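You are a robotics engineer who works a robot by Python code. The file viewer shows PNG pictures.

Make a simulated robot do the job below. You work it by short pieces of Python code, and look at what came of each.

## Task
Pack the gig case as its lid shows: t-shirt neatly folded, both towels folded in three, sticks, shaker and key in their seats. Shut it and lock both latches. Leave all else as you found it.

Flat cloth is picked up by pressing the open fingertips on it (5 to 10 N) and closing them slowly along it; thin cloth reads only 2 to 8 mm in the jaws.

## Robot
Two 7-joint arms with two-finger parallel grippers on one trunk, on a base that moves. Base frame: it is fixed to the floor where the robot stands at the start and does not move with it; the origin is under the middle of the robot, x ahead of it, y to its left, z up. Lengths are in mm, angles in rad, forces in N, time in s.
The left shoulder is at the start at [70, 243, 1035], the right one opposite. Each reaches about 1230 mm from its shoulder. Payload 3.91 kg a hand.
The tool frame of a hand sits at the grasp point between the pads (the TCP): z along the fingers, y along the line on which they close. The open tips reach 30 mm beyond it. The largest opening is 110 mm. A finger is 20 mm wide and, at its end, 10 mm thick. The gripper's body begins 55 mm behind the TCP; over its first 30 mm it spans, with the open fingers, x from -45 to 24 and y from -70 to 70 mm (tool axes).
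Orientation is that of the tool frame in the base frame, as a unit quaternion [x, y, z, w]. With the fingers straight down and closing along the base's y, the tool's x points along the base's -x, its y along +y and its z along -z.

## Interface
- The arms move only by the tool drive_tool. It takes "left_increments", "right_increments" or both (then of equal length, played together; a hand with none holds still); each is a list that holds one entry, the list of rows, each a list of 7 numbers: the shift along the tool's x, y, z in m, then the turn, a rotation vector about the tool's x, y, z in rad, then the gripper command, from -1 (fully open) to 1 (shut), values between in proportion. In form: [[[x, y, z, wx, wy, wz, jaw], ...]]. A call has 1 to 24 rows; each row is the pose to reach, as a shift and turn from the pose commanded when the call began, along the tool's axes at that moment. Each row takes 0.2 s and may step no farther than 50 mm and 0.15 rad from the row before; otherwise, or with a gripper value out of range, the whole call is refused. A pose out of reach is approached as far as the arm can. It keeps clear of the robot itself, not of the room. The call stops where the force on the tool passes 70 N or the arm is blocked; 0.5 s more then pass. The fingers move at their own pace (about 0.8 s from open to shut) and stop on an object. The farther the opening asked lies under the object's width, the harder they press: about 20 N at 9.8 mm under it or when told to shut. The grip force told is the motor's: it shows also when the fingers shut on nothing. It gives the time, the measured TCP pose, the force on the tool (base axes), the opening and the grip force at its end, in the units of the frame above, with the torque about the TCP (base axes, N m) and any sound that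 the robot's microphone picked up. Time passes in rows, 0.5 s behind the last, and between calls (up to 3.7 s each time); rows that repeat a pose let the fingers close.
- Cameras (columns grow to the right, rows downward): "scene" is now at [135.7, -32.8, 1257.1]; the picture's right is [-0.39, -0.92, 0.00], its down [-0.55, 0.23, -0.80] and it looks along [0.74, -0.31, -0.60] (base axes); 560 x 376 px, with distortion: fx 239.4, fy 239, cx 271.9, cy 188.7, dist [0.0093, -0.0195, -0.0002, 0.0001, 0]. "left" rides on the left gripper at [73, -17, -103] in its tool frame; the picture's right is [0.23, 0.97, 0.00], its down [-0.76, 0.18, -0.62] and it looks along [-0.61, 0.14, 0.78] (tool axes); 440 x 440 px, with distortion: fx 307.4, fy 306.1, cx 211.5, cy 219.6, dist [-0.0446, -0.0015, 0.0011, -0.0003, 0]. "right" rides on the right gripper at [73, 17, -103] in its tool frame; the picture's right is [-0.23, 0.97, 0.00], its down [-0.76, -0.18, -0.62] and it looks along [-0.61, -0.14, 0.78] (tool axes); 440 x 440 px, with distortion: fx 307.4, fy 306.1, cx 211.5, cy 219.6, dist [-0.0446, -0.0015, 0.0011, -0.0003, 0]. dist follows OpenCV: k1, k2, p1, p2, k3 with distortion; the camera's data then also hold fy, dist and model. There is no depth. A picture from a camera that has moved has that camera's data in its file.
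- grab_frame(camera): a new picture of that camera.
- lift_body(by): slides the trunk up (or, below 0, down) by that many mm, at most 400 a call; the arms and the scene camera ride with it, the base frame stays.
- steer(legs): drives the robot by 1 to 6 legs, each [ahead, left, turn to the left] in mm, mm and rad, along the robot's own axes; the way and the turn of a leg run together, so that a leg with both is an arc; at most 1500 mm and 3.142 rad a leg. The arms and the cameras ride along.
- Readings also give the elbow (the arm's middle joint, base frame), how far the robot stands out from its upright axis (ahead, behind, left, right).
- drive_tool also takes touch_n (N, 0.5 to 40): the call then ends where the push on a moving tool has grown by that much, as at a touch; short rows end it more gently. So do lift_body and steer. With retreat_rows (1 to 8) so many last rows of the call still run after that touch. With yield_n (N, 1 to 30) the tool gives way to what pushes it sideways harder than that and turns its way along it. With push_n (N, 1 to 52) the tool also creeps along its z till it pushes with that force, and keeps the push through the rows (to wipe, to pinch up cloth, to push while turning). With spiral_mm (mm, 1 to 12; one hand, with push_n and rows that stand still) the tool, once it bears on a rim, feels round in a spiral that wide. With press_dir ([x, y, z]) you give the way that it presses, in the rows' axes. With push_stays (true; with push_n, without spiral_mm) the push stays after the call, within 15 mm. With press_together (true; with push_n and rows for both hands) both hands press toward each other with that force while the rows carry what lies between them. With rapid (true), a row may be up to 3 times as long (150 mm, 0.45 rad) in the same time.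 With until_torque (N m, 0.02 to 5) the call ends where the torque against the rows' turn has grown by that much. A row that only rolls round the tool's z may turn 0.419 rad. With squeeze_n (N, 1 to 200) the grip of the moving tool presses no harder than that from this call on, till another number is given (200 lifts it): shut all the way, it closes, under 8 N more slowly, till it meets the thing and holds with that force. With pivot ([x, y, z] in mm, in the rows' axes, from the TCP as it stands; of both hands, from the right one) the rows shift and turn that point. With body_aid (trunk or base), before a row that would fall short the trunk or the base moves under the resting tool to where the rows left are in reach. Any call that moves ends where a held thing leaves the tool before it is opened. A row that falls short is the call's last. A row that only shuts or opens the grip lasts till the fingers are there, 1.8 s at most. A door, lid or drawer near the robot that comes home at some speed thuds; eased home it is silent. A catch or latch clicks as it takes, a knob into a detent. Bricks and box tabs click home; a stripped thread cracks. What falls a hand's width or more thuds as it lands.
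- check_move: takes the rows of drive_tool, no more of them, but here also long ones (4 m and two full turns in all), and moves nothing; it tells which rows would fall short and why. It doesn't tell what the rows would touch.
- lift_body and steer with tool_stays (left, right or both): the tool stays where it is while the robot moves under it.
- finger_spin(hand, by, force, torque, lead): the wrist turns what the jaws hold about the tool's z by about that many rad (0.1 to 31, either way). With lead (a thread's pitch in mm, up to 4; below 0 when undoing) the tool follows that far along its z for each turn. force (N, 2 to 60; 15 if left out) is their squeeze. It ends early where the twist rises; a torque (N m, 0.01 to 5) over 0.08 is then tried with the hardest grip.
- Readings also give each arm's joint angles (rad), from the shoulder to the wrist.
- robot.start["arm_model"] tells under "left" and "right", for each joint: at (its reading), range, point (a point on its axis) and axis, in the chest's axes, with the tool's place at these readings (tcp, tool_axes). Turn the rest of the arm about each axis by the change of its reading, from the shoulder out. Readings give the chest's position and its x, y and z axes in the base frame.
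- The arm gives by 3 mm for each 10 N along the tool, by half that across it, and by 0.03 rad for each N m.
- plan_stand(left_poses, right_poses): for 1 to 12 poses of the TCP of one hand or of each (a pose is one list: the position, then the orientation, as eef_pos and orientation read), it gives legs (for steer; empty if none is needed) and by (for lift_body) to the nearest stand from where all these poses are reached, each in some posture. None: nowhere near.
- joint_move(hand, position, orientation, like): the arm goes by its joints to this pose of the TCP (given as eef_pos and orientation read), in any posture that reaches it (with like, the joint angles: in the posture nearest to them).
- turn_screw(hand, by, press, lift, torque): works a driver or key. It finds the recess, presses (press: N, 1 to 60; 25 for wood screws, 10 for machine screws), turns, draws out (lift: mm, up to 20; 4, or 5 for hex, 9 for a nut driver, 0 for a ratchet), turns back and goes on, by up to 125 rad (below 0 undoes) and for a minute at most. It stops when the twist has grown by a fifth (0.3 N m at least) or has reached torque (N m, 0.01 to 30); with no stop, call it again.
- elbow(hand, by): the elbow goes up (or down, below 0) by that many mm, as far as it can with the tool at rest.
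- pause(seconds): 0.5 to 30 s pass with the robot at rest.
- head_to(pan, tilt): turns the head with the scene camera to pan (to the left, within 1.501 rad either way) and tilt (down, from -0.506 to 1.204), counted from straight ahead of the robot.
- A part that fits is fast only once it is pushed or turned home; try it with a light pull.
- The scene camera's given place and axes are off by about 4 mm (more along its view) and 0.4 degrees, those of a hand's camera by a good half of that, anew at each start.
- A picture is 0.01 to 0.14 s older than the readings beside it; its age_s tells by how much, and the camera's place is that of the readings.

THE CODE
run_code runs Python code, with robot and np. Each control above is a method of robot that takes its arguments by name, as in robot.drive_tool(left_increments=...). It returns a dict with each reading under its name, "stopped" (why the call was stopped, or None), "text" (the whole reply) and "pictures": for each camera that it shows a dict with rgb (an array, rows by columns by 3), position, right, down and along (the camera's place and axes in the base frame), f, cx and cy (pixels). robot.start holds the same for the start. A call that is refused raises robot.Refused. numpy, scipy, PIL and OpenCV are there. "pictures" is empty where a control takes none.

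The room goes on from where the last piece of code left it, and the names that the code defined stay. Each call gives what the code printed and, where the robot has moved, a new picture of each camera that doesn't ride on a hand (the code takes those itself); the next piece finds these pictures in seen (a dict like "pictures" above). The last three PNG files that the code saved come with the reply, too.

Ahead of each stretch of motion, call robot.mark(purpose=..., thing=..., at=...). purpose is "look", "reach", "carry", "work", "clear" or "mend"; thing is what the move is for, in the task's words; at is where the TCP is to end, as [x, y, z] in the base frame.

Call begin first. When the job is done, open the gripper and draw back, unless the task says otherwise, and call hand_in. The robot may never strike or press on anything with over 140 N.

Request:
begin()

```text
The code runs in /workdir/runs/start0.
clock: 0.0
left_eef_pos: [694.8, 24.4, 1062.8]
left_orientation: [0.0, 1.0, -0.001, -0.001]
left_wrist_force: [0.0, 0.0, 0.0]
left_wrist_torque: [0.0, 0.0, 0.0]
left_gripper_width: 110.2
left_grasp_force: 0.0
left_joint angles: [1.862, 0.545, -1.506, 1.829, 1.868, -1.71, 1.312]
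left_elbow: [531.0, 491.0, 1177.0]
right_eef_pos: [632.1, -612.4, 1061.4]
right_orientation: [0.0, 1.0, -0.001, 0.001]
right_wrist_force: [0.0, 0.0, 0.0]
right_wrist_torque: [0.0, 0.0, 0.0]
right_gripper_width: 110.2
right_grasp_force: 0.0
right_joint angles: [2.372, 1.391, -2.056, 1.801, -1.372, 1.834, -2.738]
right_elbow: [172.0, -769.0, 1116.0]
trunk travel left (down, up): [-480.0, 460.0]
robot x, y, heading: [-0.9, -1.7, -0.005]
stands out: [750.0, 270.0, 570.0, 850.0]
chest position: [3.8, 1.2, 1033.4]
chest axes: [[1.0, 0.0001, -0.0037], [-0.0001, 1.0, -0.0012], [0.0037, 0.0012, 1.0]]
head pan, tilt: [-0.4, 0.642]
at 0 s; pictures: scene
```

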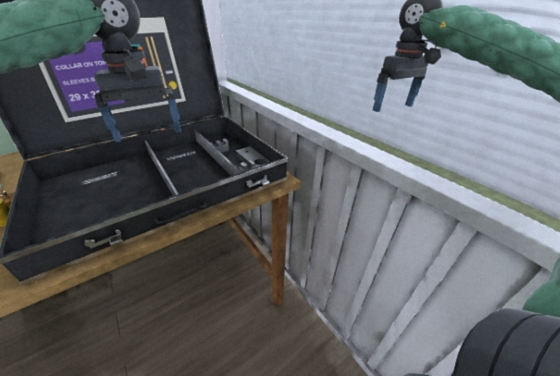

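```python
import json, os
from PIL import Image
print(robot.start.keys())
for k,v in robot.start.items():
    if k not in ('pictures','text'): print(k, v)
print({k:{kk:(vv if kk!='rgb' else vv.shape) for kk,vv in v.items()} for k,v in robot.start['pictures'].items()})
print([m for m in dir(robot) if not m.startswith('_')])
def save(p,name,s=2):
    im=Image.fromarray(np.asarray(p['rgb']).astype(np.uint8))
    im=im.resize((im.width*s,im.height*s),Image.LANCZOS); im.save(name)
L=robot.grab_frame(camera='left'); R=robot.grab_frame(camera='right')
print(L['text'])
save(L['pictures']['left'],'l.png'); save(R['pictures']['right'],'r.png'); save(robot.start['pictures']['scene'],'s.png',3)
```

```text
dict_keys(['stopped', 'text', 'clock', 'left_eef_pos', 'left_orientation', 'left_wrist_force', 'left_wrist_torque', 'left_gripper_width', 'left_grasp_force', 'left_joint angles', 'left_elbow', 'right_eef_pos', 'right_orientation', 'right_wrist_force', 'right_wrist_torque', 'right_gripper_width', 'right_grasp_force', 'right_joint angles', 'right_elbow', 'trunk travel left (down, up)', 'robot x, y, heading', 'stands out', 'chest position', 'chest axes', 'head pan, tilt', 'pictures', 'arm_model'])
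stopped None
clock 0.0
left_eef_pos [694.8, 24.4, 1062.8]
left_orientation [0.0, 1.0, -0.001, -0.001]
left_wrist_force [0.0, 0.0, 0.0]
left_wrist_torque [0.0, 0.0, 0.0]
left_gripper_width 110.2
left_grasp_force 0.0
left_joint angles [1.862, 0.545, -1.506, 1.829, 1.868, -1.71, 1.312]
left_elbow [531.0, 491.0, 1177.0]
right_eef_pos [632.1, -612.4, 1061.4]
right_orientation [0.0, 1.0, -0.001, 0.001]
right_wrist_force [0.0, 0.0, 0.0]
right_wrist_torque [0.0, 0.0, 0.0]
right_gripper_width 110.2
right_grasp_force 0.0
right_joint angles [2.372, 1.391, -2.056, 1.801, -1.372, 1.834, -2.738]
right_elbow [172.0, -769.0, 1116.0]
trunk travel left (down, up) [-480.0, 460.0]
robot x, y, heading [-0.9, -1.7, -0.005]
stands out [750.0, 270.0, 570.0, 850.0]
chest position [3.8, 1.2, 1033.4]
chest axes [[1.0, 0.0001, -0.0037], [-0.0001, 1.0, -0.0012], [0.0037, 0.0012, 1.0]]
head pan, tilt [-0.4, 0.642]
arm_model {'left': {'at': [1.86314, 0.54402, -1.50692, 1.82823, 1.86803, -1.71042, 1.31284], 'range': [[-1.15192, 2.96706], [-0.40143, 2.56563], [-2.56563, 2.56563], [0.03491, 2.51327], [-2.86234, 2.86234], [-2.00713, 2.00713], [-3.00197, 3.00197]], 'point': [[66.1, 154.7, 2.5], [66.1, 241.3, 2.6], [198.9, 325.2, 43.2], [526.4, 489.3, 145.7], [600.4, 346.8, 179.0], [685.8, 21.7, 226.6], [686.1, 21.8, 171.6]], 'axis': [[0.0, -1.0, -0.0012], [-0.2917, -0.0011, 0.9565], [-0.8184, -0.5173, -0.2502], [0.3227, -0.0535, -0.945], [-0.2514, 0.9577, -0.1401], [-0.967, -0.2547, -0.0059], [-0.0059, -0.0007, 1.0]], 'slides': [False, False, False, False, False, False, False], 'tcp': [686.9, 21.8, 36.6], 'tool_axes': [[-1.0, 0.0004, -0.0059], [0.0004, 1.0, 0.0007], [0.0059, 0.0007, -1.0]]}, 'right': {'at': [2.37225, 1.3912, -2.0553, 1.80205, -1.37113, 1.83382, -2.73825], 'range': [[-1.15192, 2.96706], [-0.40143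, 2.56563], [-2.56563, 2.56563], [0.03491, 2.51327], [-2.86234, 2.86234], [-2.00713, 2.00713], [-3.00197, 3.00197]], 'point': [[66.1, -157.1, 2.1], [66.1, -243.7, 2.0], [86.2, -403.4, 22.7], [167.9, -770.0, 82.4], [321.9, -743.7, 132.4], [622.6, -615.0, 223.3], [623.1, -615.0, 168.3]], 'axis': [[0.0, -1.0, -0.0012], [0.721, 0.0008, -0.693], [0.1238, -0.9841, 0.1276], [-0.3205, 0.0821, 0.9437], [0.8858, 0.3791, 0.2678], [-0.3926, 0.9197, -0.0031], [0.0087, 0.0004, -1.0]], 'slides': [False, False, False, False, False, False, False], 'tcp': [624.2, -615.0, 33.3], 'tool_axes': [[-1.0, -0.0001, -0.0087], [-0.0001, 1.0, 0.0004], [0.0087, 0.0004, -1.0]]}}
{'scene': {'position': array([ 135.7,  -32.8, 1257.1]), 'right': array([-0.3896, -0.921 ,  0.0025]), 'down': array([-0.5548,  0.2325, -0.7988]), 'along': array([ 0.7351, -0.3126, -0.6016]), 'f': 239.4, 'cx': 271.9, 'cy': 188.7, 'fy': 239.0, 'dist': array([ 0.0093, -0.0195, -0.0002,  0.0001,  0.    ]), 'model': 'radial', 'age_s': 0.043, 'rgb': (376, 560, 3)}, 'right': {'position': array([ 559. , -595.6, 1163.7]), 'right': array([ 0.2272,  0.9739, -0.0022]), 'down': array([ 0.7608, -0.1761,  0.6245]), 'along': array([ 0.6079, -0.1436, -0.781 ]), 'f': 307.4, 'cx': 211.5, 'cy': 219.6, 'fy': 306.1, 'dist': array([-0.0446, -0.0015,  0.0011, -0.0003,  0.    ]), 'model': 'radial', 'age_s': 0.027, 'rgb': (440, 440, 3)}, 'left': {'position': array([ 621.2,    7.6, 1166. ]), 'right': array([-0.2268,  0.9739, -0.0017]), 'down': array([0.7628, 0.1787, 0.6214]), 'along': array([ 0.6057,  0.1396, -0.7834]), 'f': 307.4, 'cx': 211.5, 'cy': 219.6, 'fy': 306.1, 'dist': array([-0.0446, -0.0015,  0.0011, -0.0003,  0.    ]), 'model': 'radial', 'age_s': 0.016, 'rgb': (440, 440, 3)}}
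['Refused', 'start']
taken
at 0 s; pictures: l.png, r.png, s.png
```

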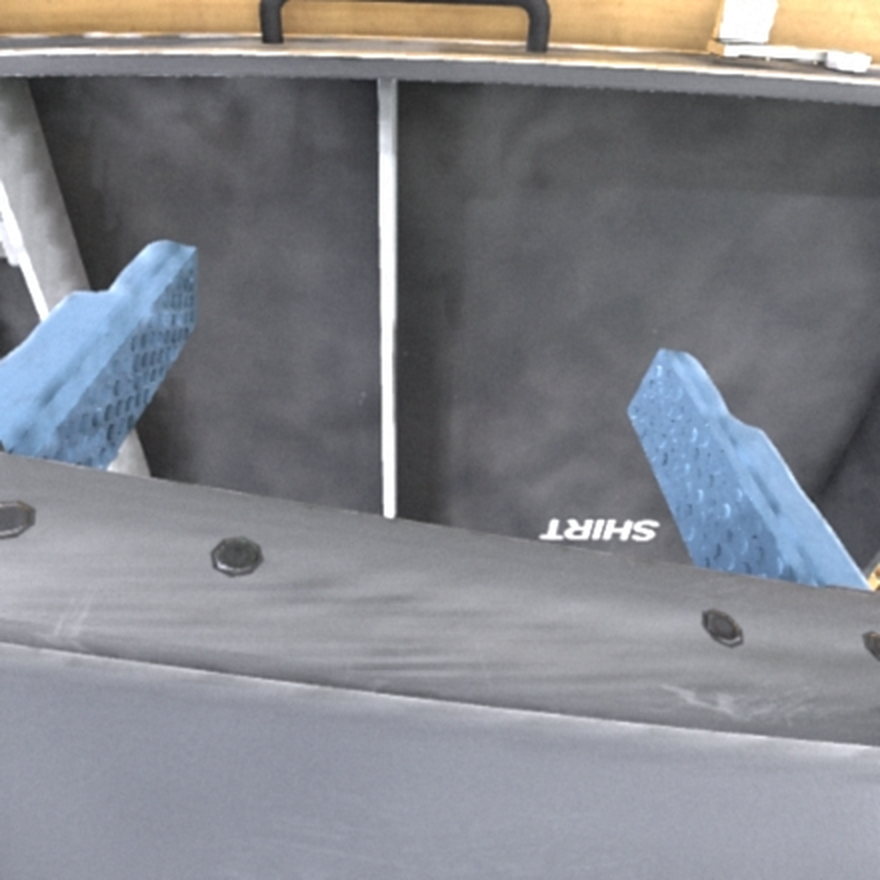

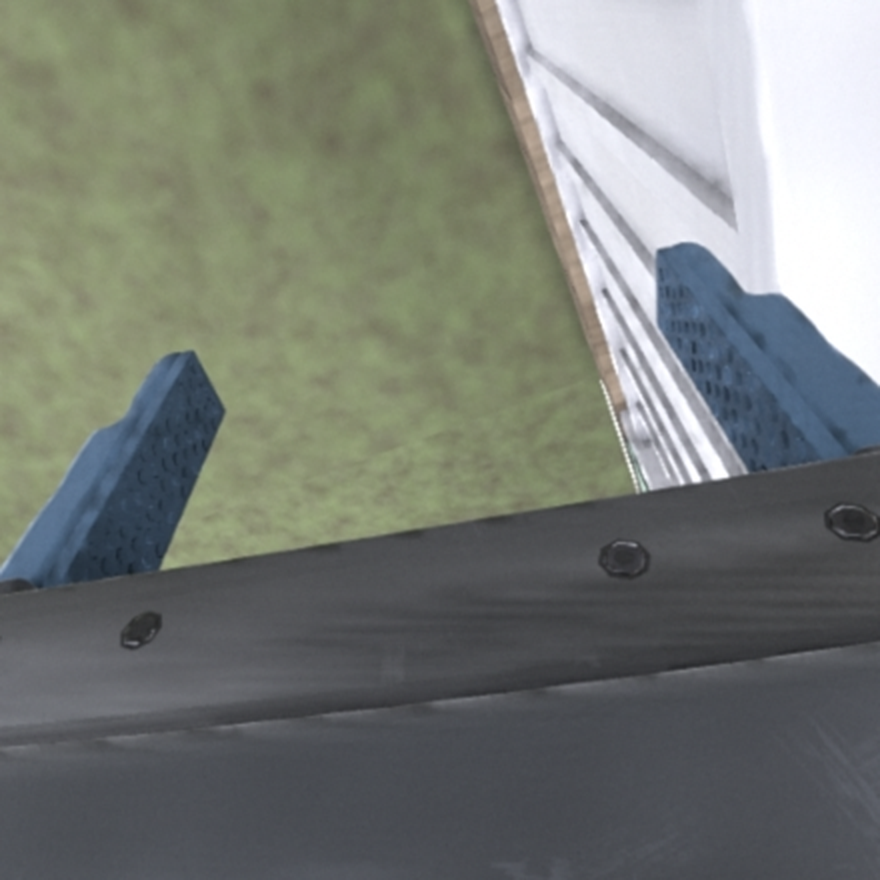

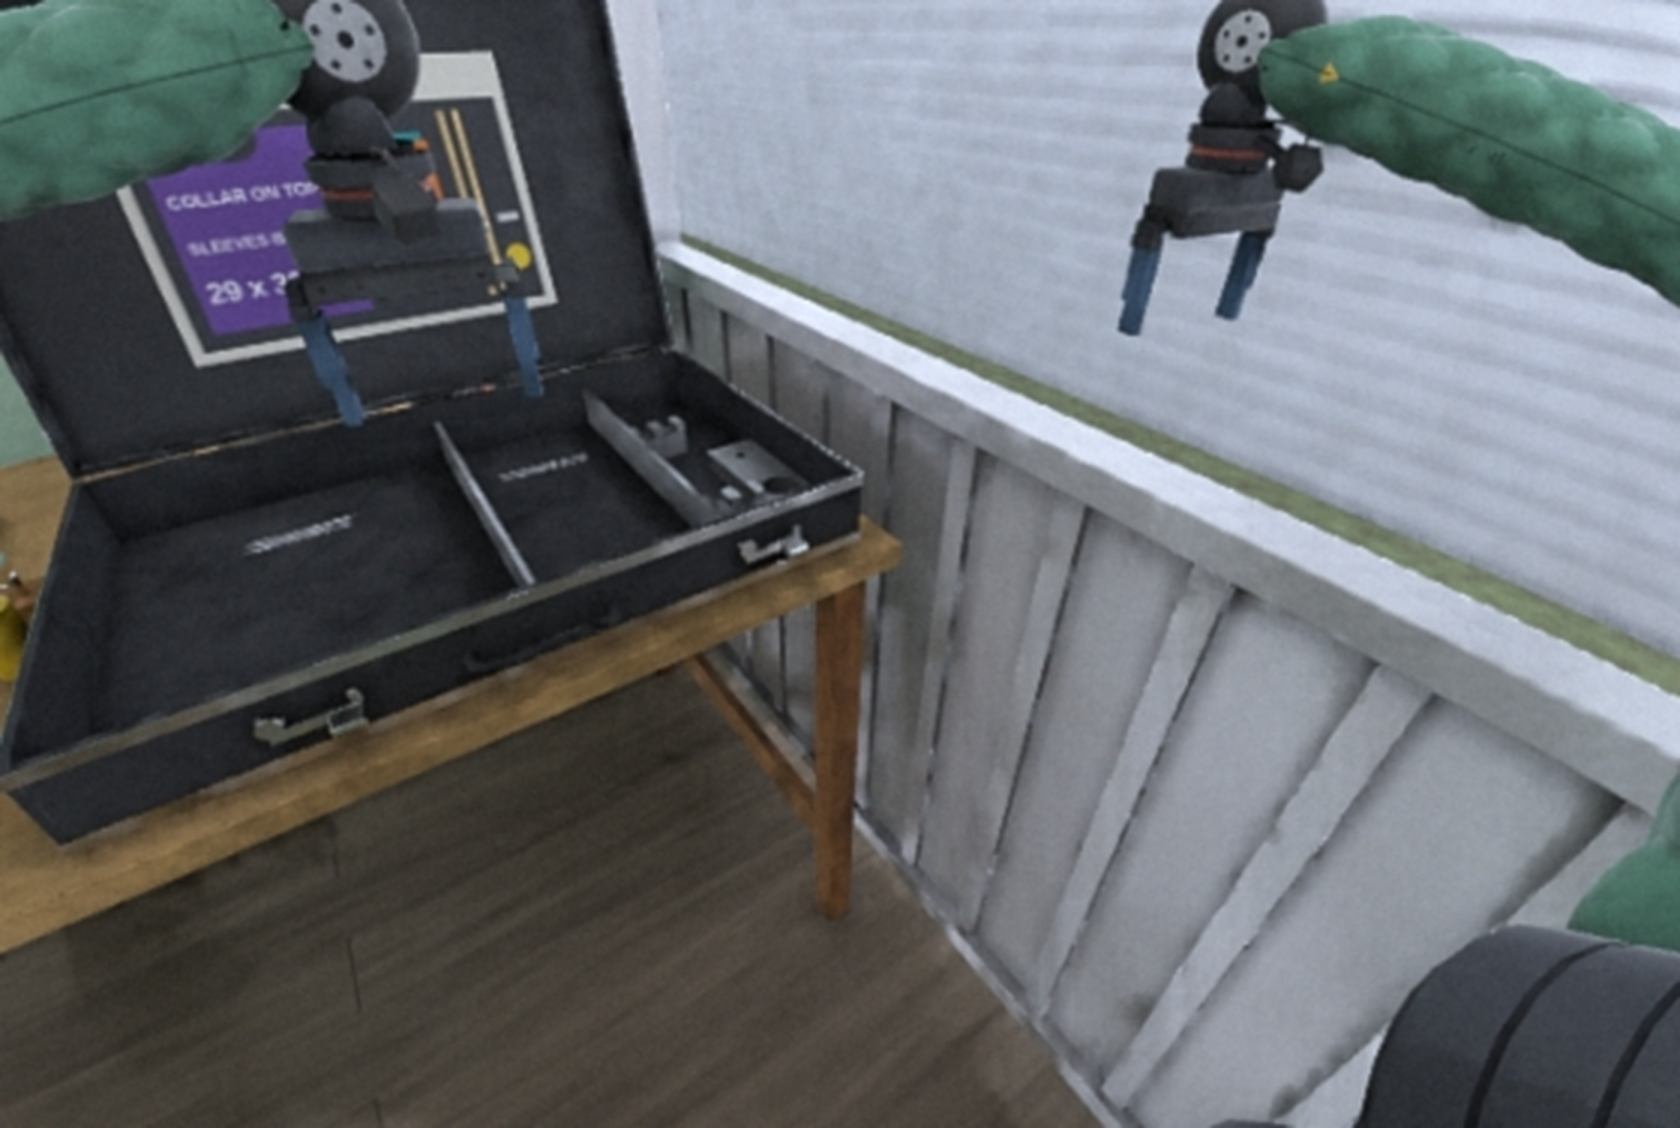

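```python
P={}
P['s0']=robot.start['pictures']['scene']; P['l0']=L['pictures']['left']
robot.mark(purpose='look',thing='table with t-shirt and towels',at=[694.8,24.4,1062.8])
r=robot.head_to(pan=0.65,tilt=0.6)
print(r['text']); print(r['pictures'].keys())
p=robot.grab_frame(camera='scene')['pictures']['scene']; P['s1']=p
save(p,'s.png',3)
```

```text
clock: 1.7
left_eef_pos: [694.6, 24.9, 1063.1]
left_orientation: [0.0, 1.0, -0.002, -0.001]
left_wrist_force: [-0.1, -0.3, 0.1]
left_wrist_torque: [0.04, -0.01, 0.0]
left_gripper_width: 110.2
left_grasp_force: 0.1
left_joint angles: [1.862, 0.545, -1.506, 1.829, 1.869, -1.71, 1.312]
left_elbow: [530.0, 491.0, 1176.0]
right_eef_pos: [632.2, -612.7, 1061.3]
right_orientation: [0.0, 1.0, -0.002, 0.0]
right_wrist_force: [-0.3, 0.3, 0.2]
right_wrist_torque: [-0.04, -0.04, 0.0]
right_gripper_width: 110.2
right_grasp_force: 0.0
right_joint angles: [2.372, 1.391, -2.054, 1.801, -1.372, 1.834, -2.738]
right_elbow: [172.0, -769.0, 1116.0]
trunk travel left (down, up): [-480.0, 460.0]
robot x, y, heading: [-0.9, -1.7, -0.005]
stands out: [750.0, 270.0, 570.0, 850.0]
chest position: [3.9, 1.2, 1033.4]
chest axes: [[1.0, 0.0001, -0.0037], [-0.0001, 1.0, -0.0012], [0.0037, 0.0012, 1.0]]
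head pan, tilt: [0.649, 0.599]
dict_keys([])
at 2 s; pictures: scene, s.png
```

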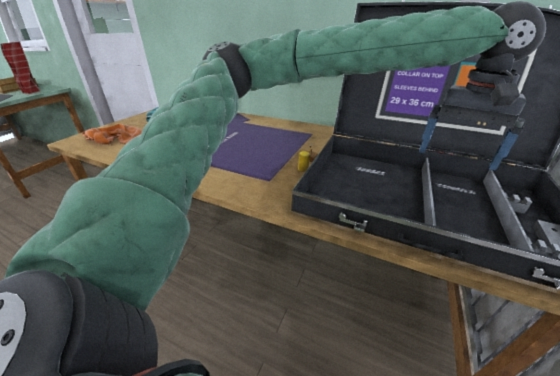

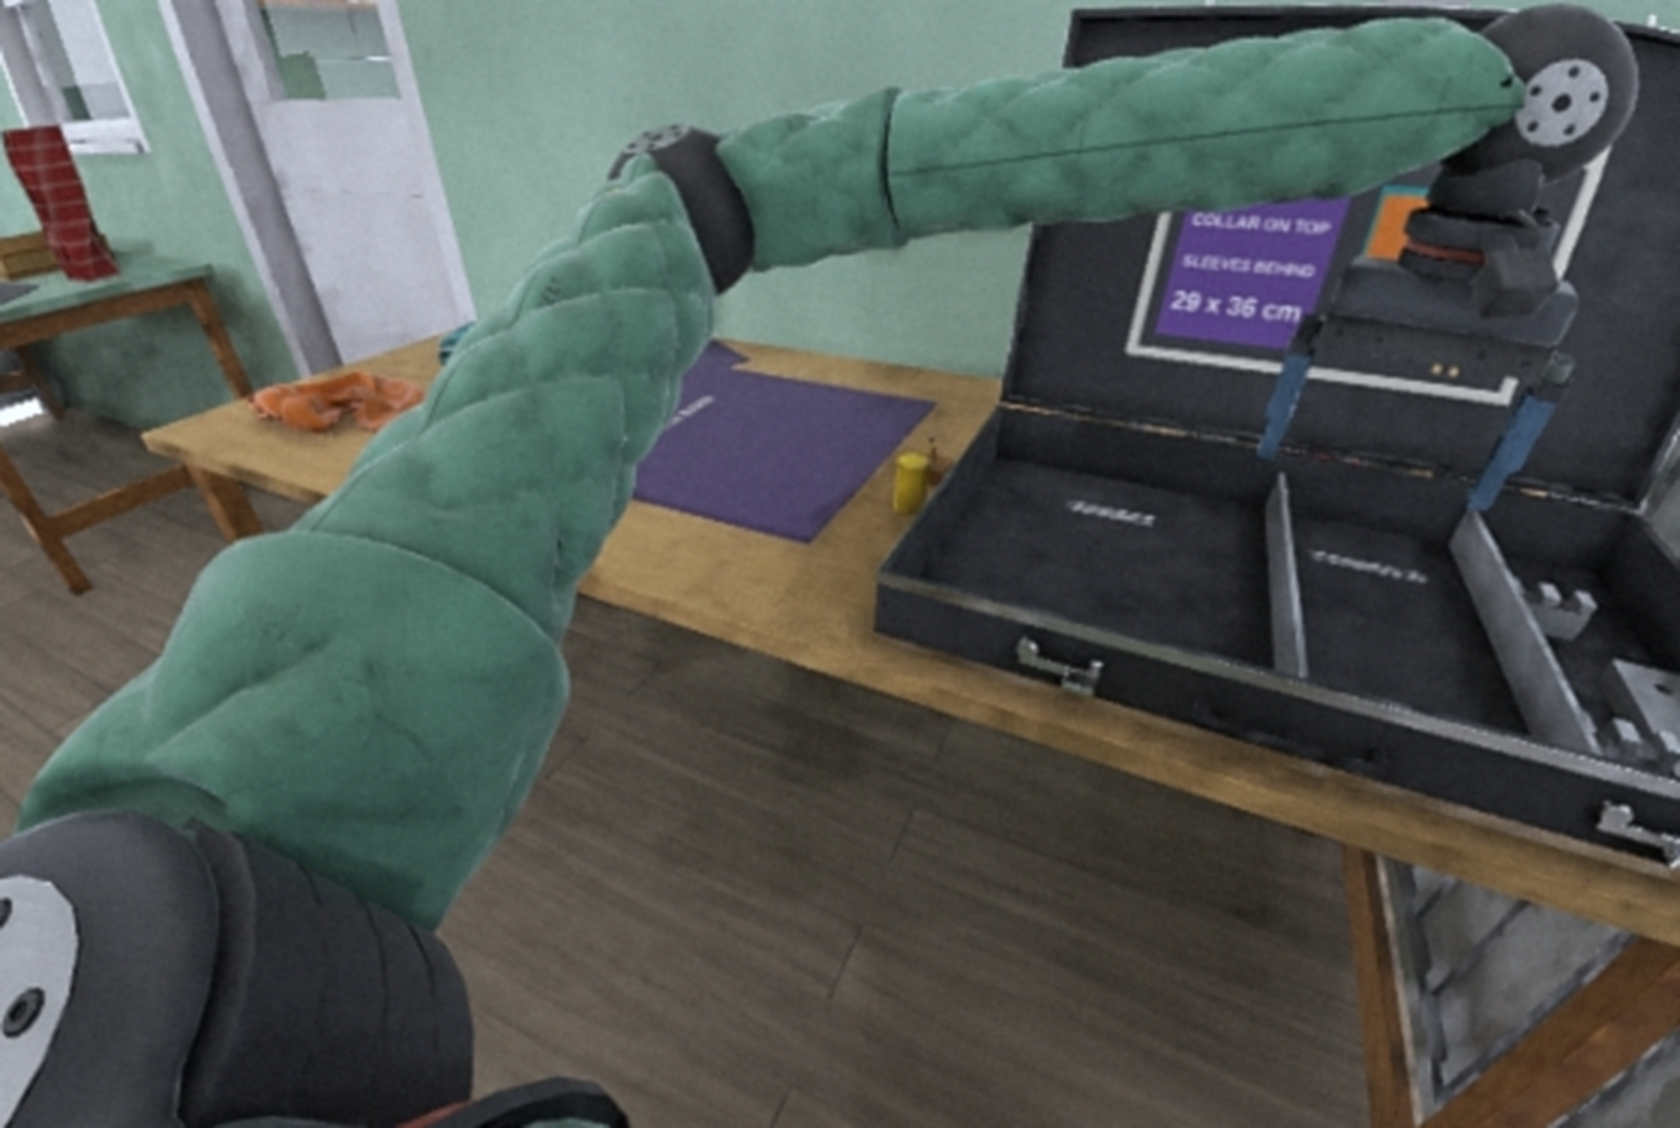

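```python
import cv2
from scipy.spatial.transform import Rotation as Rot, Slerp
def Kof(p): return np.array([[p['f'],0,p['cx']],[0,p['fy'],p['cy']],[0,0,1.]])
def Rof(p): 
    M=np.array([p['right'],p['down'],p['along']]).T
    U,S,Vt=np.linalg.svd(M); return U@Vt
def ray(p,u,v):
    n=cv2.undistortPoints(np.array([[[u,v]]],float),Kof(p),np.array(p['dist'],float))[0,0]
    d=Rof(p)@np.array([n[0],n[1],1.]); return np.array(p['position'],float),d/np.linalg.norm(d)
def onz(p,u,v,z):
    o,d=ray(p,u,v); return o+d*(z-o[2])/d[2]
def onplane(p,u,v,pt,n):
    o,d=ray(p,u,v); n=np.array(n,float); return o+d*((np.array(pt)-o)@n)/(d@n)
def proj(p,X):
    X=np.atleast_2d(np.array(X,float)); c=(X-p['position'])@Rof(p)
    uv,_=cv2.projectPoints(c,np.zeros(3),np.zeros(3),Kof(p),np.array(p['dist'],float)); return uv[:,0]
def tri(*obs):
    A=np.zeros((3,3));b=np.zeros(3);rs=[]
    for p,u,v in obs:
        o,d=ray(p,u,v);M=np.eye(3)-np.outer(d,d);A+=M;b+=M@o;rs.append((o,M))
    X=np.linalg.solve(A,b); return X.round(1),[round(float(np.linalg.norm(M@(X-o))),1) for o,M in rs]
def px(u,v,s): return ((u+0.5)/s-0.5,(v+0.5)/s-0.5)
def crop(p,box,name,s=6,gamma=1.0,grid=0):
    x0,y0,x1,y1=box
    a=np.asarray(p['rgb'])[y0:y1,x0:x1].astype(float)
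    a=(255*(a/255)**gamma).astype(np.uint8)
    a=cv2.resize(a,None,fx=s,fy=s,interpolation=cv2.INTER_CUBIC)
    if grid:
        for x in range((x0//grid+1)*grid,x1,grid):
            X=int((x-x0+0.5)*s); cv2.line(a,(X,0),(X,10),(255,255,0),1); cv2.putText(a,str(x),(X-12,22),0,0.4,(255,255,0),1)
            for y in range((y0//grid+1)*grid,y1,grid):
                cv2.circle(a,(X,int((y-y0+0.5)*s)),1,(255,255,0),-1)
        for y in range((y0//grid+1)*grid,y1,grid):
            Y=int((y-y0+0.5)*s); cv2.line(a,(0,Y),(10,Y),(255,255,0),1); cv2.putText(a,str(y),(12,Y+4),0,0.4,(255,255,0),1)
    Image.fromarray(a).save(name)
np.set_printoptions(suppress=True,precision=1,linewidth=160)
s0,s1,l0=P['s0'],P['s1'],P['l0']
print(s1['position'])
# divider near... latch etc
print('SHIRT txt',tri((s0,*px(300,535,3)),(s1,*px(1113,513,3)),(l0,*px(598,530,2))))
print('latch L pivot',tri((s0,*px(268,730,3)),(s1,*px(1028,655,3)),(l0,*px(848,62,2))))
print('handle R',tri((s0,*px(600,612,3)),(l0,*px(272,40,2))))
print('handle L',tri((s0,*px(475,657,3)),(l0,*px(538,48,2))))
crop(s0,(0,100,320,320),'a.png',5,0.6,20)
crop(s1,(260,0,560,320),'b.png',4,0.6,20)
```

```text
[ 125.9   55.7 1260.9]
SHIRT txt (array([951. , 231.2, 815.1]), [3.2, 3.0, 1.5])
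latch L pivot (array([606.5, 197.3, 850. ]), [1.1, 4.4, 3.7])
handle R (array([662. , -49.9, 838.6]), [4.2, 4.2])
handle L (array([638.3,  61.3, 842.3]), [2.9, 2.9])
at 2 s; pictures: a.png, b.png
```

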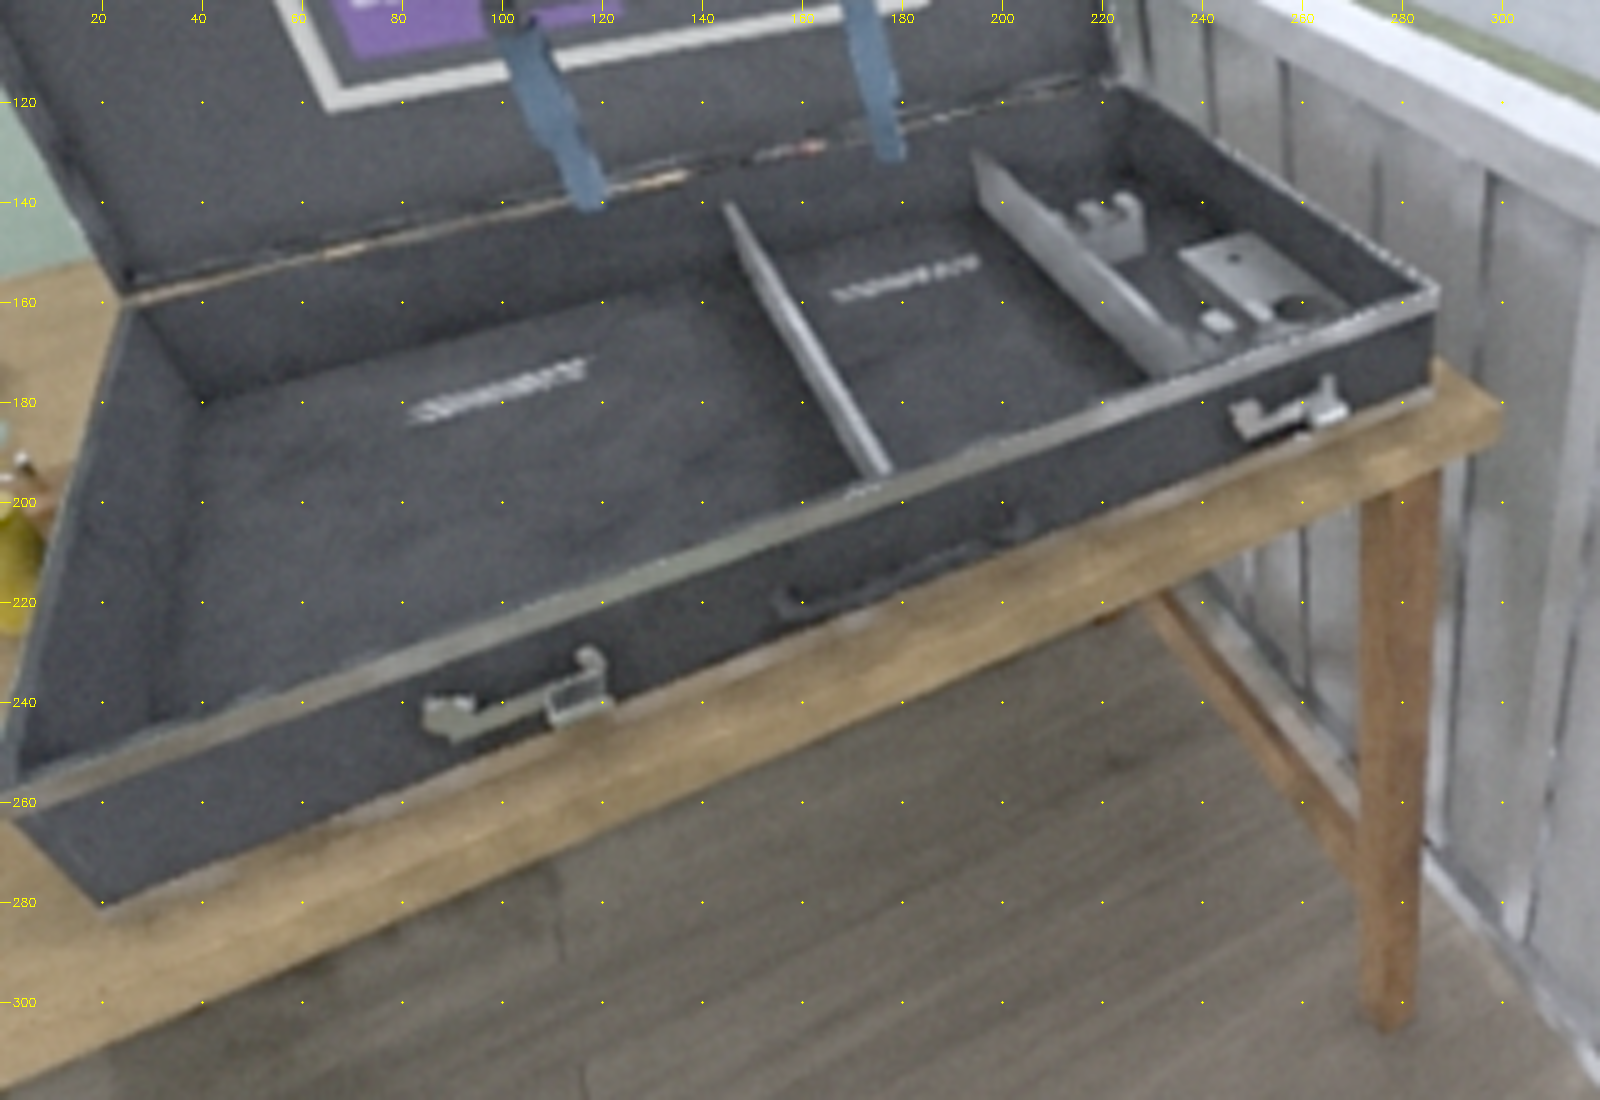

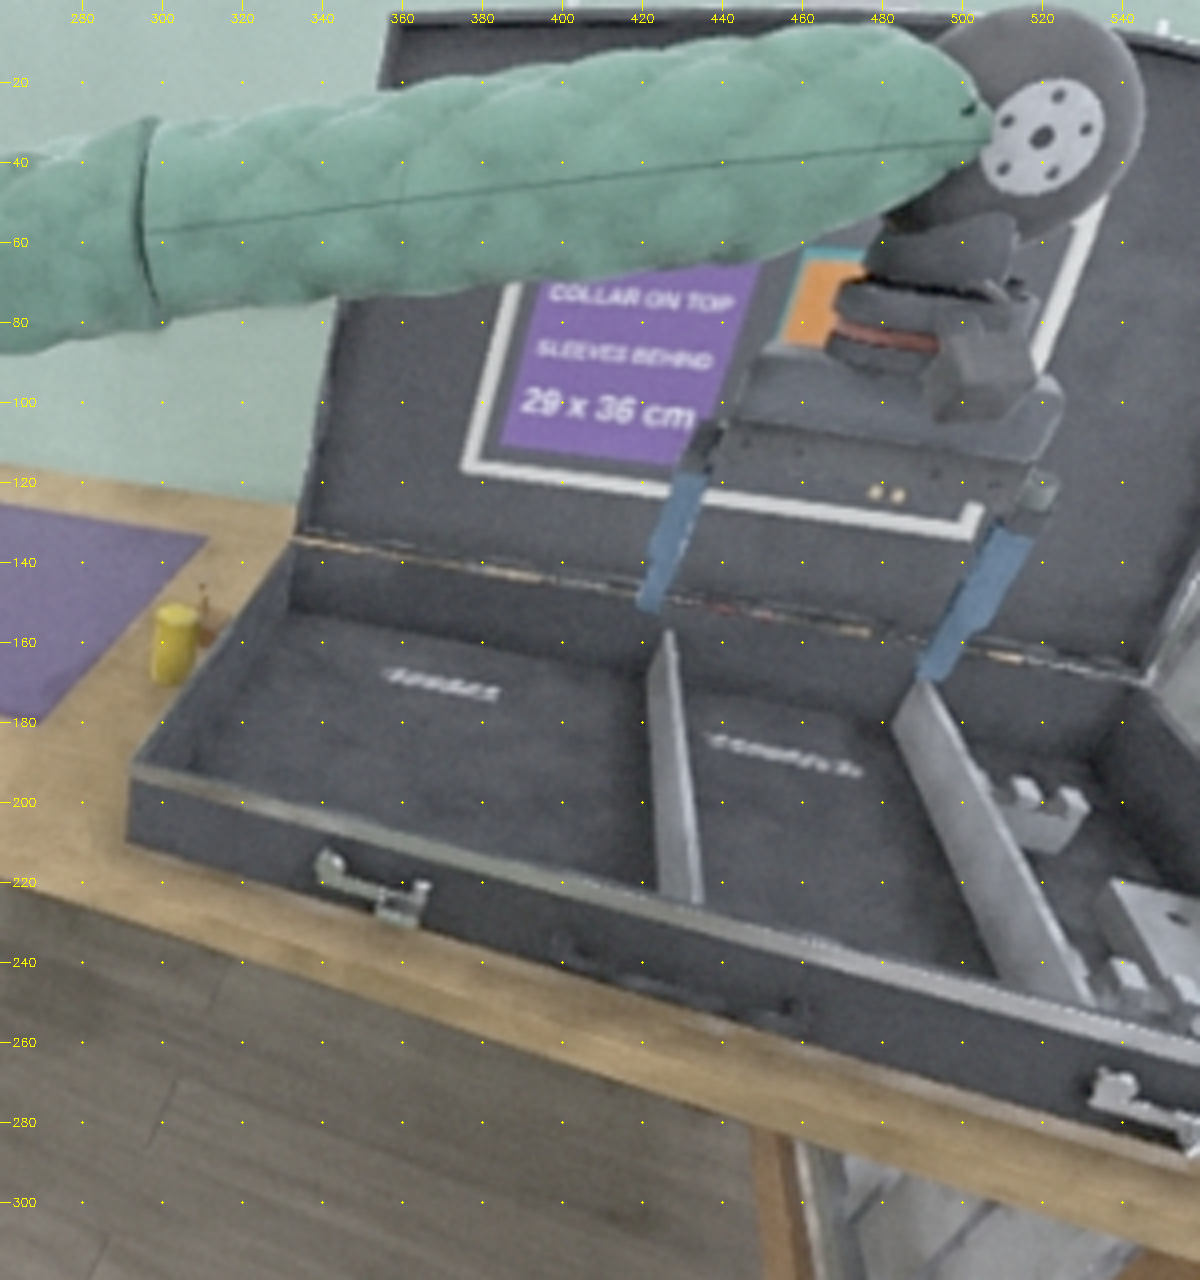

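```python
zt=805
for n,(p,u,v) in dict(caseFL_bot0=(s0,20.5,281),caseFR_bot0=(s0,286.5,178),caseFL_bot1=(s1,291.5,209.5),tabFR=(s0,300,181),tabF0=(s0,0,308),
   tabFL=(s1,*px(143,433,3)),tabF1=(s1,*px(585,578,3)),tabB=(s1,*px(1000,380,3)),tabB2=(s1,*px(720,340,3)),tabL=(s1,*px(440,338,3)),
   hemN=(s1,*px(808,543,3)),hemF=(s1,*px(937,402,3)),sleeve=(s1,*px(748,360,3)),armpit=(s1,*px(728,367,3)),shaker=(s1,301,169),key=(s1,311,160),or_=(s1,*px(330,410,3)),teal=(s1,*px(450,355,3))).items():
    print(n,onz(p,u,v,zt))
for z in (870,880,890):
  print(z,'rim FL',onz(s0,0,259,z),onz(s1,292.5,191,z),'FR',onz(s0,287.5,157.5,z),'BL',onz(s0,24.5,160,z),onz(s1,333,134.5,z),'BR',onz(s0,223,116,z),onz(s1,546,170,z))
print(tri((s0,24.5,160),(s1,333,134.5)),tri((s0,20.5,281),(s1,291.5,209.5)))
```

```text
caseFL_bot0 [594.9 344.6 805. ]
caseFR_bot0 [ 724.1 -335.8  805. ]
caseFL_bot1 [600.9 343.9 805. ]
tabFR [ 691.3 -369.1  805. ]
tabF0 [537.9 364.9 805. ]
tabFL [ 312.9 1517.5  805. ]
tabF1 [482.9 646.4 805. ]
tabB [1324.9  553.3  805. ]
tabB2 [1193.6 1118.9  805. ]
tabL [ 851.2 1596.3  805. ]
hemN [686.6 495.2 805. ]
hemF [1164.7  591.8  805. ]
sleeve [1134.3  988.6  805. ]
armpit [1081.6  991.9  805. ]
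shaker [825.5 448.5 805. ]
key [912.8 454.6 805. ]
or_ [ 533. 1372.  805.]
teal [ 804.1 1475.8  805. ]
870 rim FL [603.2 348.8 870. ] [603.9 345.9 870. ] FR [ 744.7 -346.5  870. ] BL [1060.1  443.9  870. ] [1062.3  438.9  870. ] BR [1194.8 -243.2  870. ] [1215.3 -261.6  870. ]
880 rim FL [591.1 338.9 880. ] [591.6 338.5 880. ] FR [ 729.  -338.4  880. ] BL [1036.2  431.6  880. ] [1038.3  429.1  880. ] BR [1167.4 -237.7  880. ] [1187.4 -253.4  880. ]
890 rim FL [579.1 329.  890. ] [579.4 331.1 890. ] FR [ 713.2 -330.3  890. ] BL [1012.3  419.3  890. ] [1014.3  419.3  890. ] BR [1140.1 -232.3  890. ] [1159.6 -245.3  890. ]
(array([1005.7,  415.8,  893.2]), [0.4, 0.4]) (array([581.6, 332.8, 820.8]), [2.0, 2.0])
at 2 s; pictures: none, as the robot has not moved
```

```python
from scipy.interpolate import PchipInterpolator, CubicSpline
ST={}
def upd(r):
    for k,v in r.items():
        if k not in('pictures',): ST[k]=v
    return r
upd(r)
def pose(h): return np.array(ST[h+'_eef_pos'],float), Rot.from_quat(ST[h+'_orientation'])
RD=Rot.from_quat([0,1,0,0])
def down(yaw=0,pitch=0,roll=0):
    # yaw about base z; pitch>0 : fingers point forward (away from wrist, along yawed +x); roll>0: fingers point to the yawed +y
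    return Rot.from_euler('z',yaw)*Rot.from_euler('y',-pitch)*Rot.from_euler('x',roll)*RD
def jaw(w): return float(np.clip(1-2*w/110.,-1,1))
JAW={'left':-1.0,'right':-1.0}
def brief(r,hs=('left','right')):
    s='t=%.1f stopped=%s'%(r['clock'],r['stopped'])
    for h in hs:
        s+='\n %s pos %s q %s F %s T %s w %.1f g %.1f elbow %s j %s'%(h,r[h+'_eef_pos'],r[h+'_orientation'],r[h+'_wrist_force'],r[h+'_wrist_torque'],r[h+'_gripper_width'],r[h+'_grasp_force'],r[h+'_elbow'],r[h+'_joint angles'])
    known=('clock','left_','right_','trunk travel','robot x','stands out','chest','head pan')
    ex=[l for l in r['text'].split('\n') if not l.startswith(known)]
    if ex: s+='\n '+' | '.join(ex)
    print(s)
def torows(h,poses,start=None):
    p0,R0=start if start is not None else pose(h); rows=[]
    for p,Rr,j in poses:
        rows.append([*map(float,R0.inv().apply(np.array(p,float)-p0)/1000),*map(float,(R0.inv()*Rr).as_rotvec()),float(j)])
    return rows
def dense(h,wps,start=None,smooth=True):
    # wps: list of (pos,Rot or None,jaw or None); returns function of u in [0,len(wps)]
    p0,R0=start if start is not None else pose(h)
    ps=[p0];Rs=[R0];js=[JAW[h]]
    for w in wps:
        w=list(w)+[None]*(3-len(w))
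        ps.append(np.array(w[0],float) if w[0] is not None else ps[-1]);Rs.append(w[1] if w[1] is not None else Rs[-1]);js.append(w[2] if w[2] is not None else js[-1])
    return np.array(ps),Rot.concatenate(Rs),np.array(js)
def plan(paths,step=42,astep=0.13,ease=True,smooth=True,starts=None,nmin=1):
    D={h:dense(h,w,(starts or {}).get(h)) for h,w in paths.items()}
    n=len(next(iter(paths.values())))
    seg=np.zeros(n)+1e-3
    for ps,Rs,js in D.values():
        for i in range(n): seg[i]=max(seg[i],np.linalg.norm(ps[i+1]-ps[i])/step,(Rs[i].inv()*Rs[i+1]).magnitude()/astep)
    kn=np.r_[0,np.cumsum(seg)]; U=np.linspace(0,kn[-1],1500); F={}
    ds=np.zeros(len(U)-1)
    for h,(ps,Rs,js) in D.items():
        f=PchipInterpolator(kn,ps) if (smooth and n>1) else (lambda u,ps=ps: np.array([np.interp(u,kn,ps[:,k]) for k in range(3)]).T)
        sl=Slerp(kn,Rs); F[h]=(f,sl,js); X=f(U);Q=sl(U)
        ds=np.maximum(ds,np.maximum(np.linalg.norm(np.diff(X,axis=0),axis=1)/step,(Q[:-1].inv()*Q[1:]).magnitude()/astep))
    S=np.r_[0,np.cumsum(ds+1e-9)]
    if ease and S[-1]>1.5:
        N=max(int(np.ceil(S[-1]+0.9)),nmin,3); w=np.ones(N); w[0]=0.6; w[-1]=0.5
    else: N=max(int(np.ceil(S[-1])),nmin,1); w=np.ones(N)
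    u=np.clip(np.interp(np.cumsum(w)/w.sum()*S[-1],S,U),0,kn[-1])
    return {h:[(f(np.array([x]))[0],sl(x),float(np.interp(x,kn,js))) for x in u] for h,(f,sl,js) in F.items()}
def run(pl,starts=None,quiet=False,**kw):
    N=len(next(iter(pl.values()))); k=int(np.ceil(N/24)); cuts=np.linspace(0,N,k+1).round().astype(int)
    st=dict(starts or {})
    for a,b in zip(cuts[:-1],cuts[1:]):
        args={h+'_increments':[torows(h,v[a:b],st.get(h))] for h,v in pl.items()}
        r=upd(robot.drive_tool(**args,**kw))
        for h,v in pl.items(): JAW[h]=v[b-1][2]; st[h]=(v[b-1][0],v[b-1][1])
        if r['stopped']: break
    if not quiet: brief(r,tuple(pl.keys()))
    return r
def go(left=None,right=None,step=42,astep=0.13,hold=0,smooth=True,ease=True,starts=None,nmin=1,quiet=False,**kw):
    paths={h:w for h,w in (('left',left),('right',right)) if w is not None}
    pl=plan(paths,step,astep,ease,smooth,starts,nmin)
    for h in pl: pl[h]+= [pl[h][-1]]*hold
    return run(pl,starts,quiet,**kw)
def chk(left=None,right=None,starts=None):
    args={}
    for h,w in (('left',left),('right',right)):
        if w is not None:
            ps,Rs,js=dense(h,w); args[h+'_increments']=[torows(h,[(ps[i],Rs[i],js[i]) for i in range(1,len(ps))])]
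    r=robot.check_move(**args); print(r['text']); return r
def snap(cam,key=None):
    p=robot.grab_frame(camera=cam)['pictures'][cam]
    if key: P[key]=p
    return p
w=[([520,560,1070],down(0.1))]
chk(left=w)
robot.mark(purpose='look',thing="lid's picture",at=[520,560,1070])
go(left=w)
r=upd(robot.head_to(pan=0.08,tilt=0.3))
p=snap('scene','s2'); save(p,'s.png',3)
```

```text
every row is in reach
t=5.8 stopped=None
 left pos [519.6, 558.0, 1072.6] q [-0.05, 0.999, 0.002, 0.0] F [0.3, 0.0, 0.0] T [0.0, 0.03, 0.0] w 110.2 g 0.0 elbow [124.0, 781.0, 1059.0] j [1.862, 1.531, -1.377, 2.079, 1.824, -1.986, 0.702]
 left joints allow a turn about the tool's z of: [3.665, -2.269]
at 7 s; pictures: scene, s.png
```

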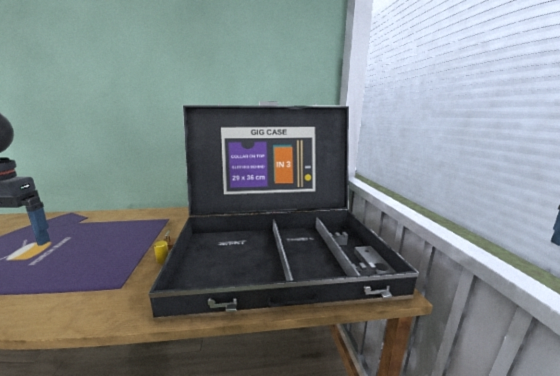

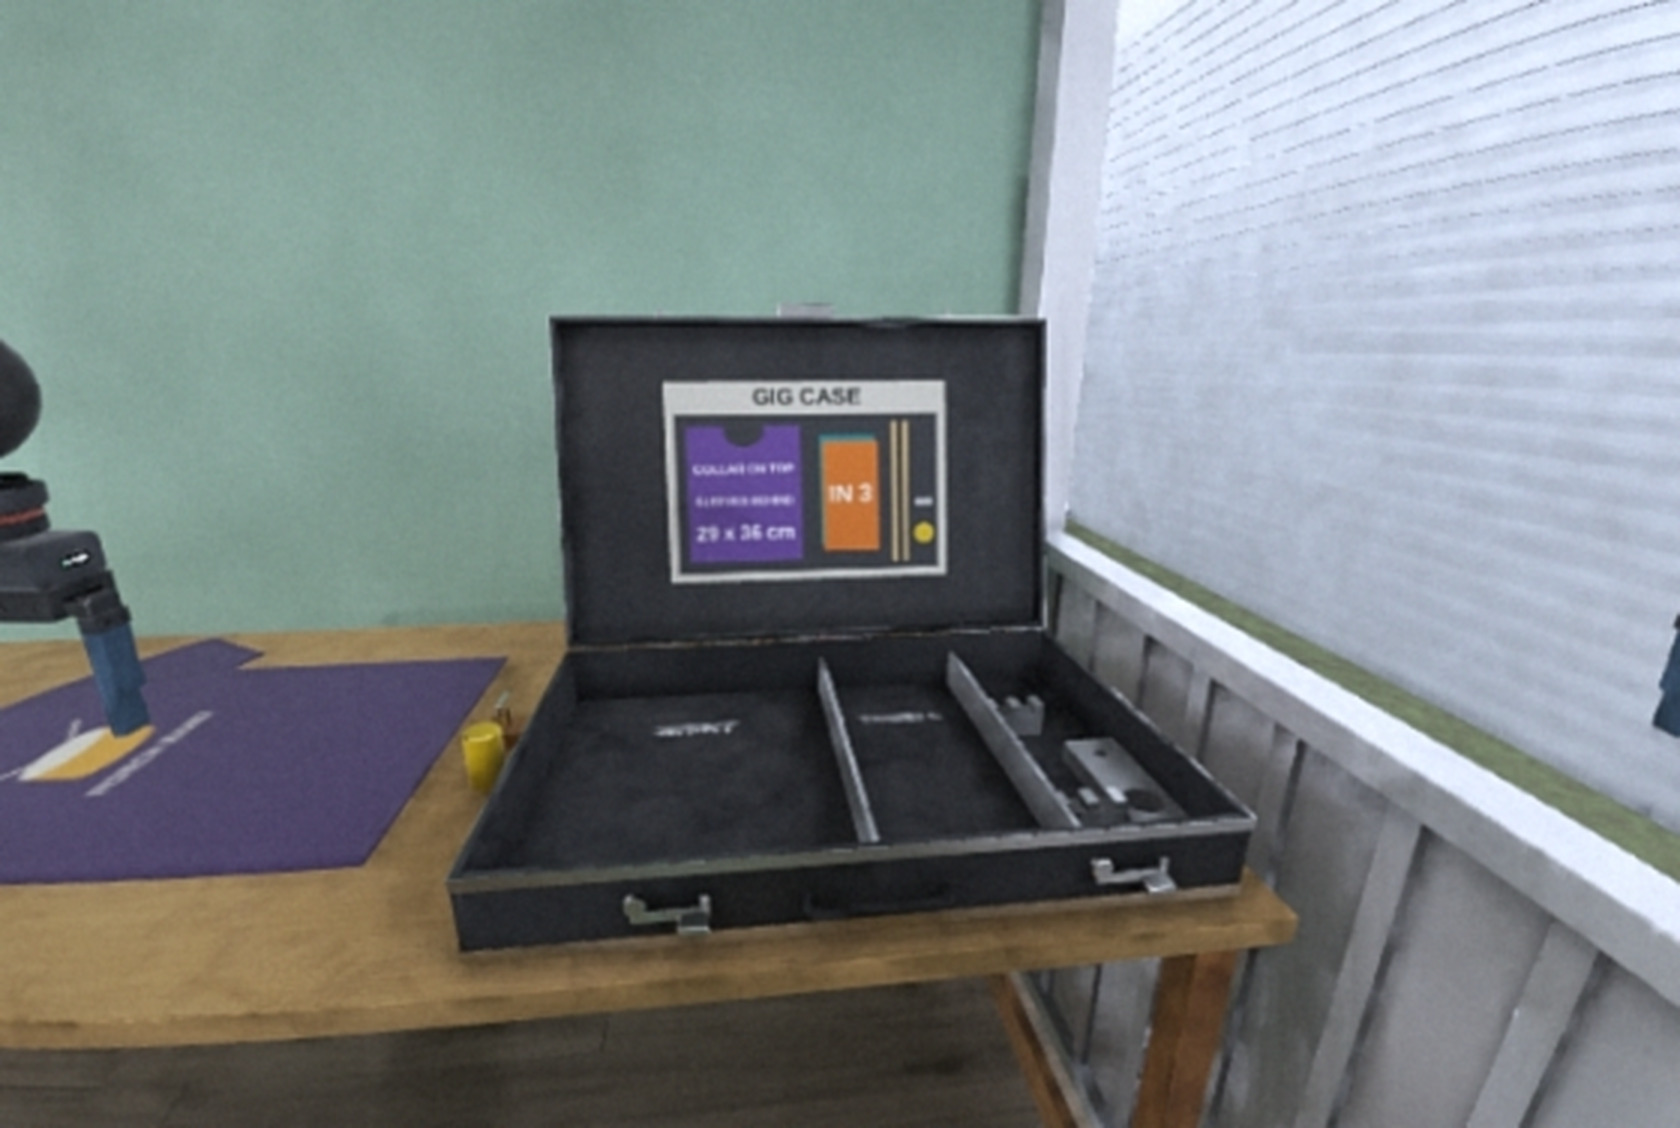

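```python
s2=P['s2']
crop(s2,(210,95,330,205),'a.png',10,0.8)
crop(s2,(140,200,440,330),'b.png',5,0.6,20)
```

```text
at 7 s; pictures: a.png, b.png
```

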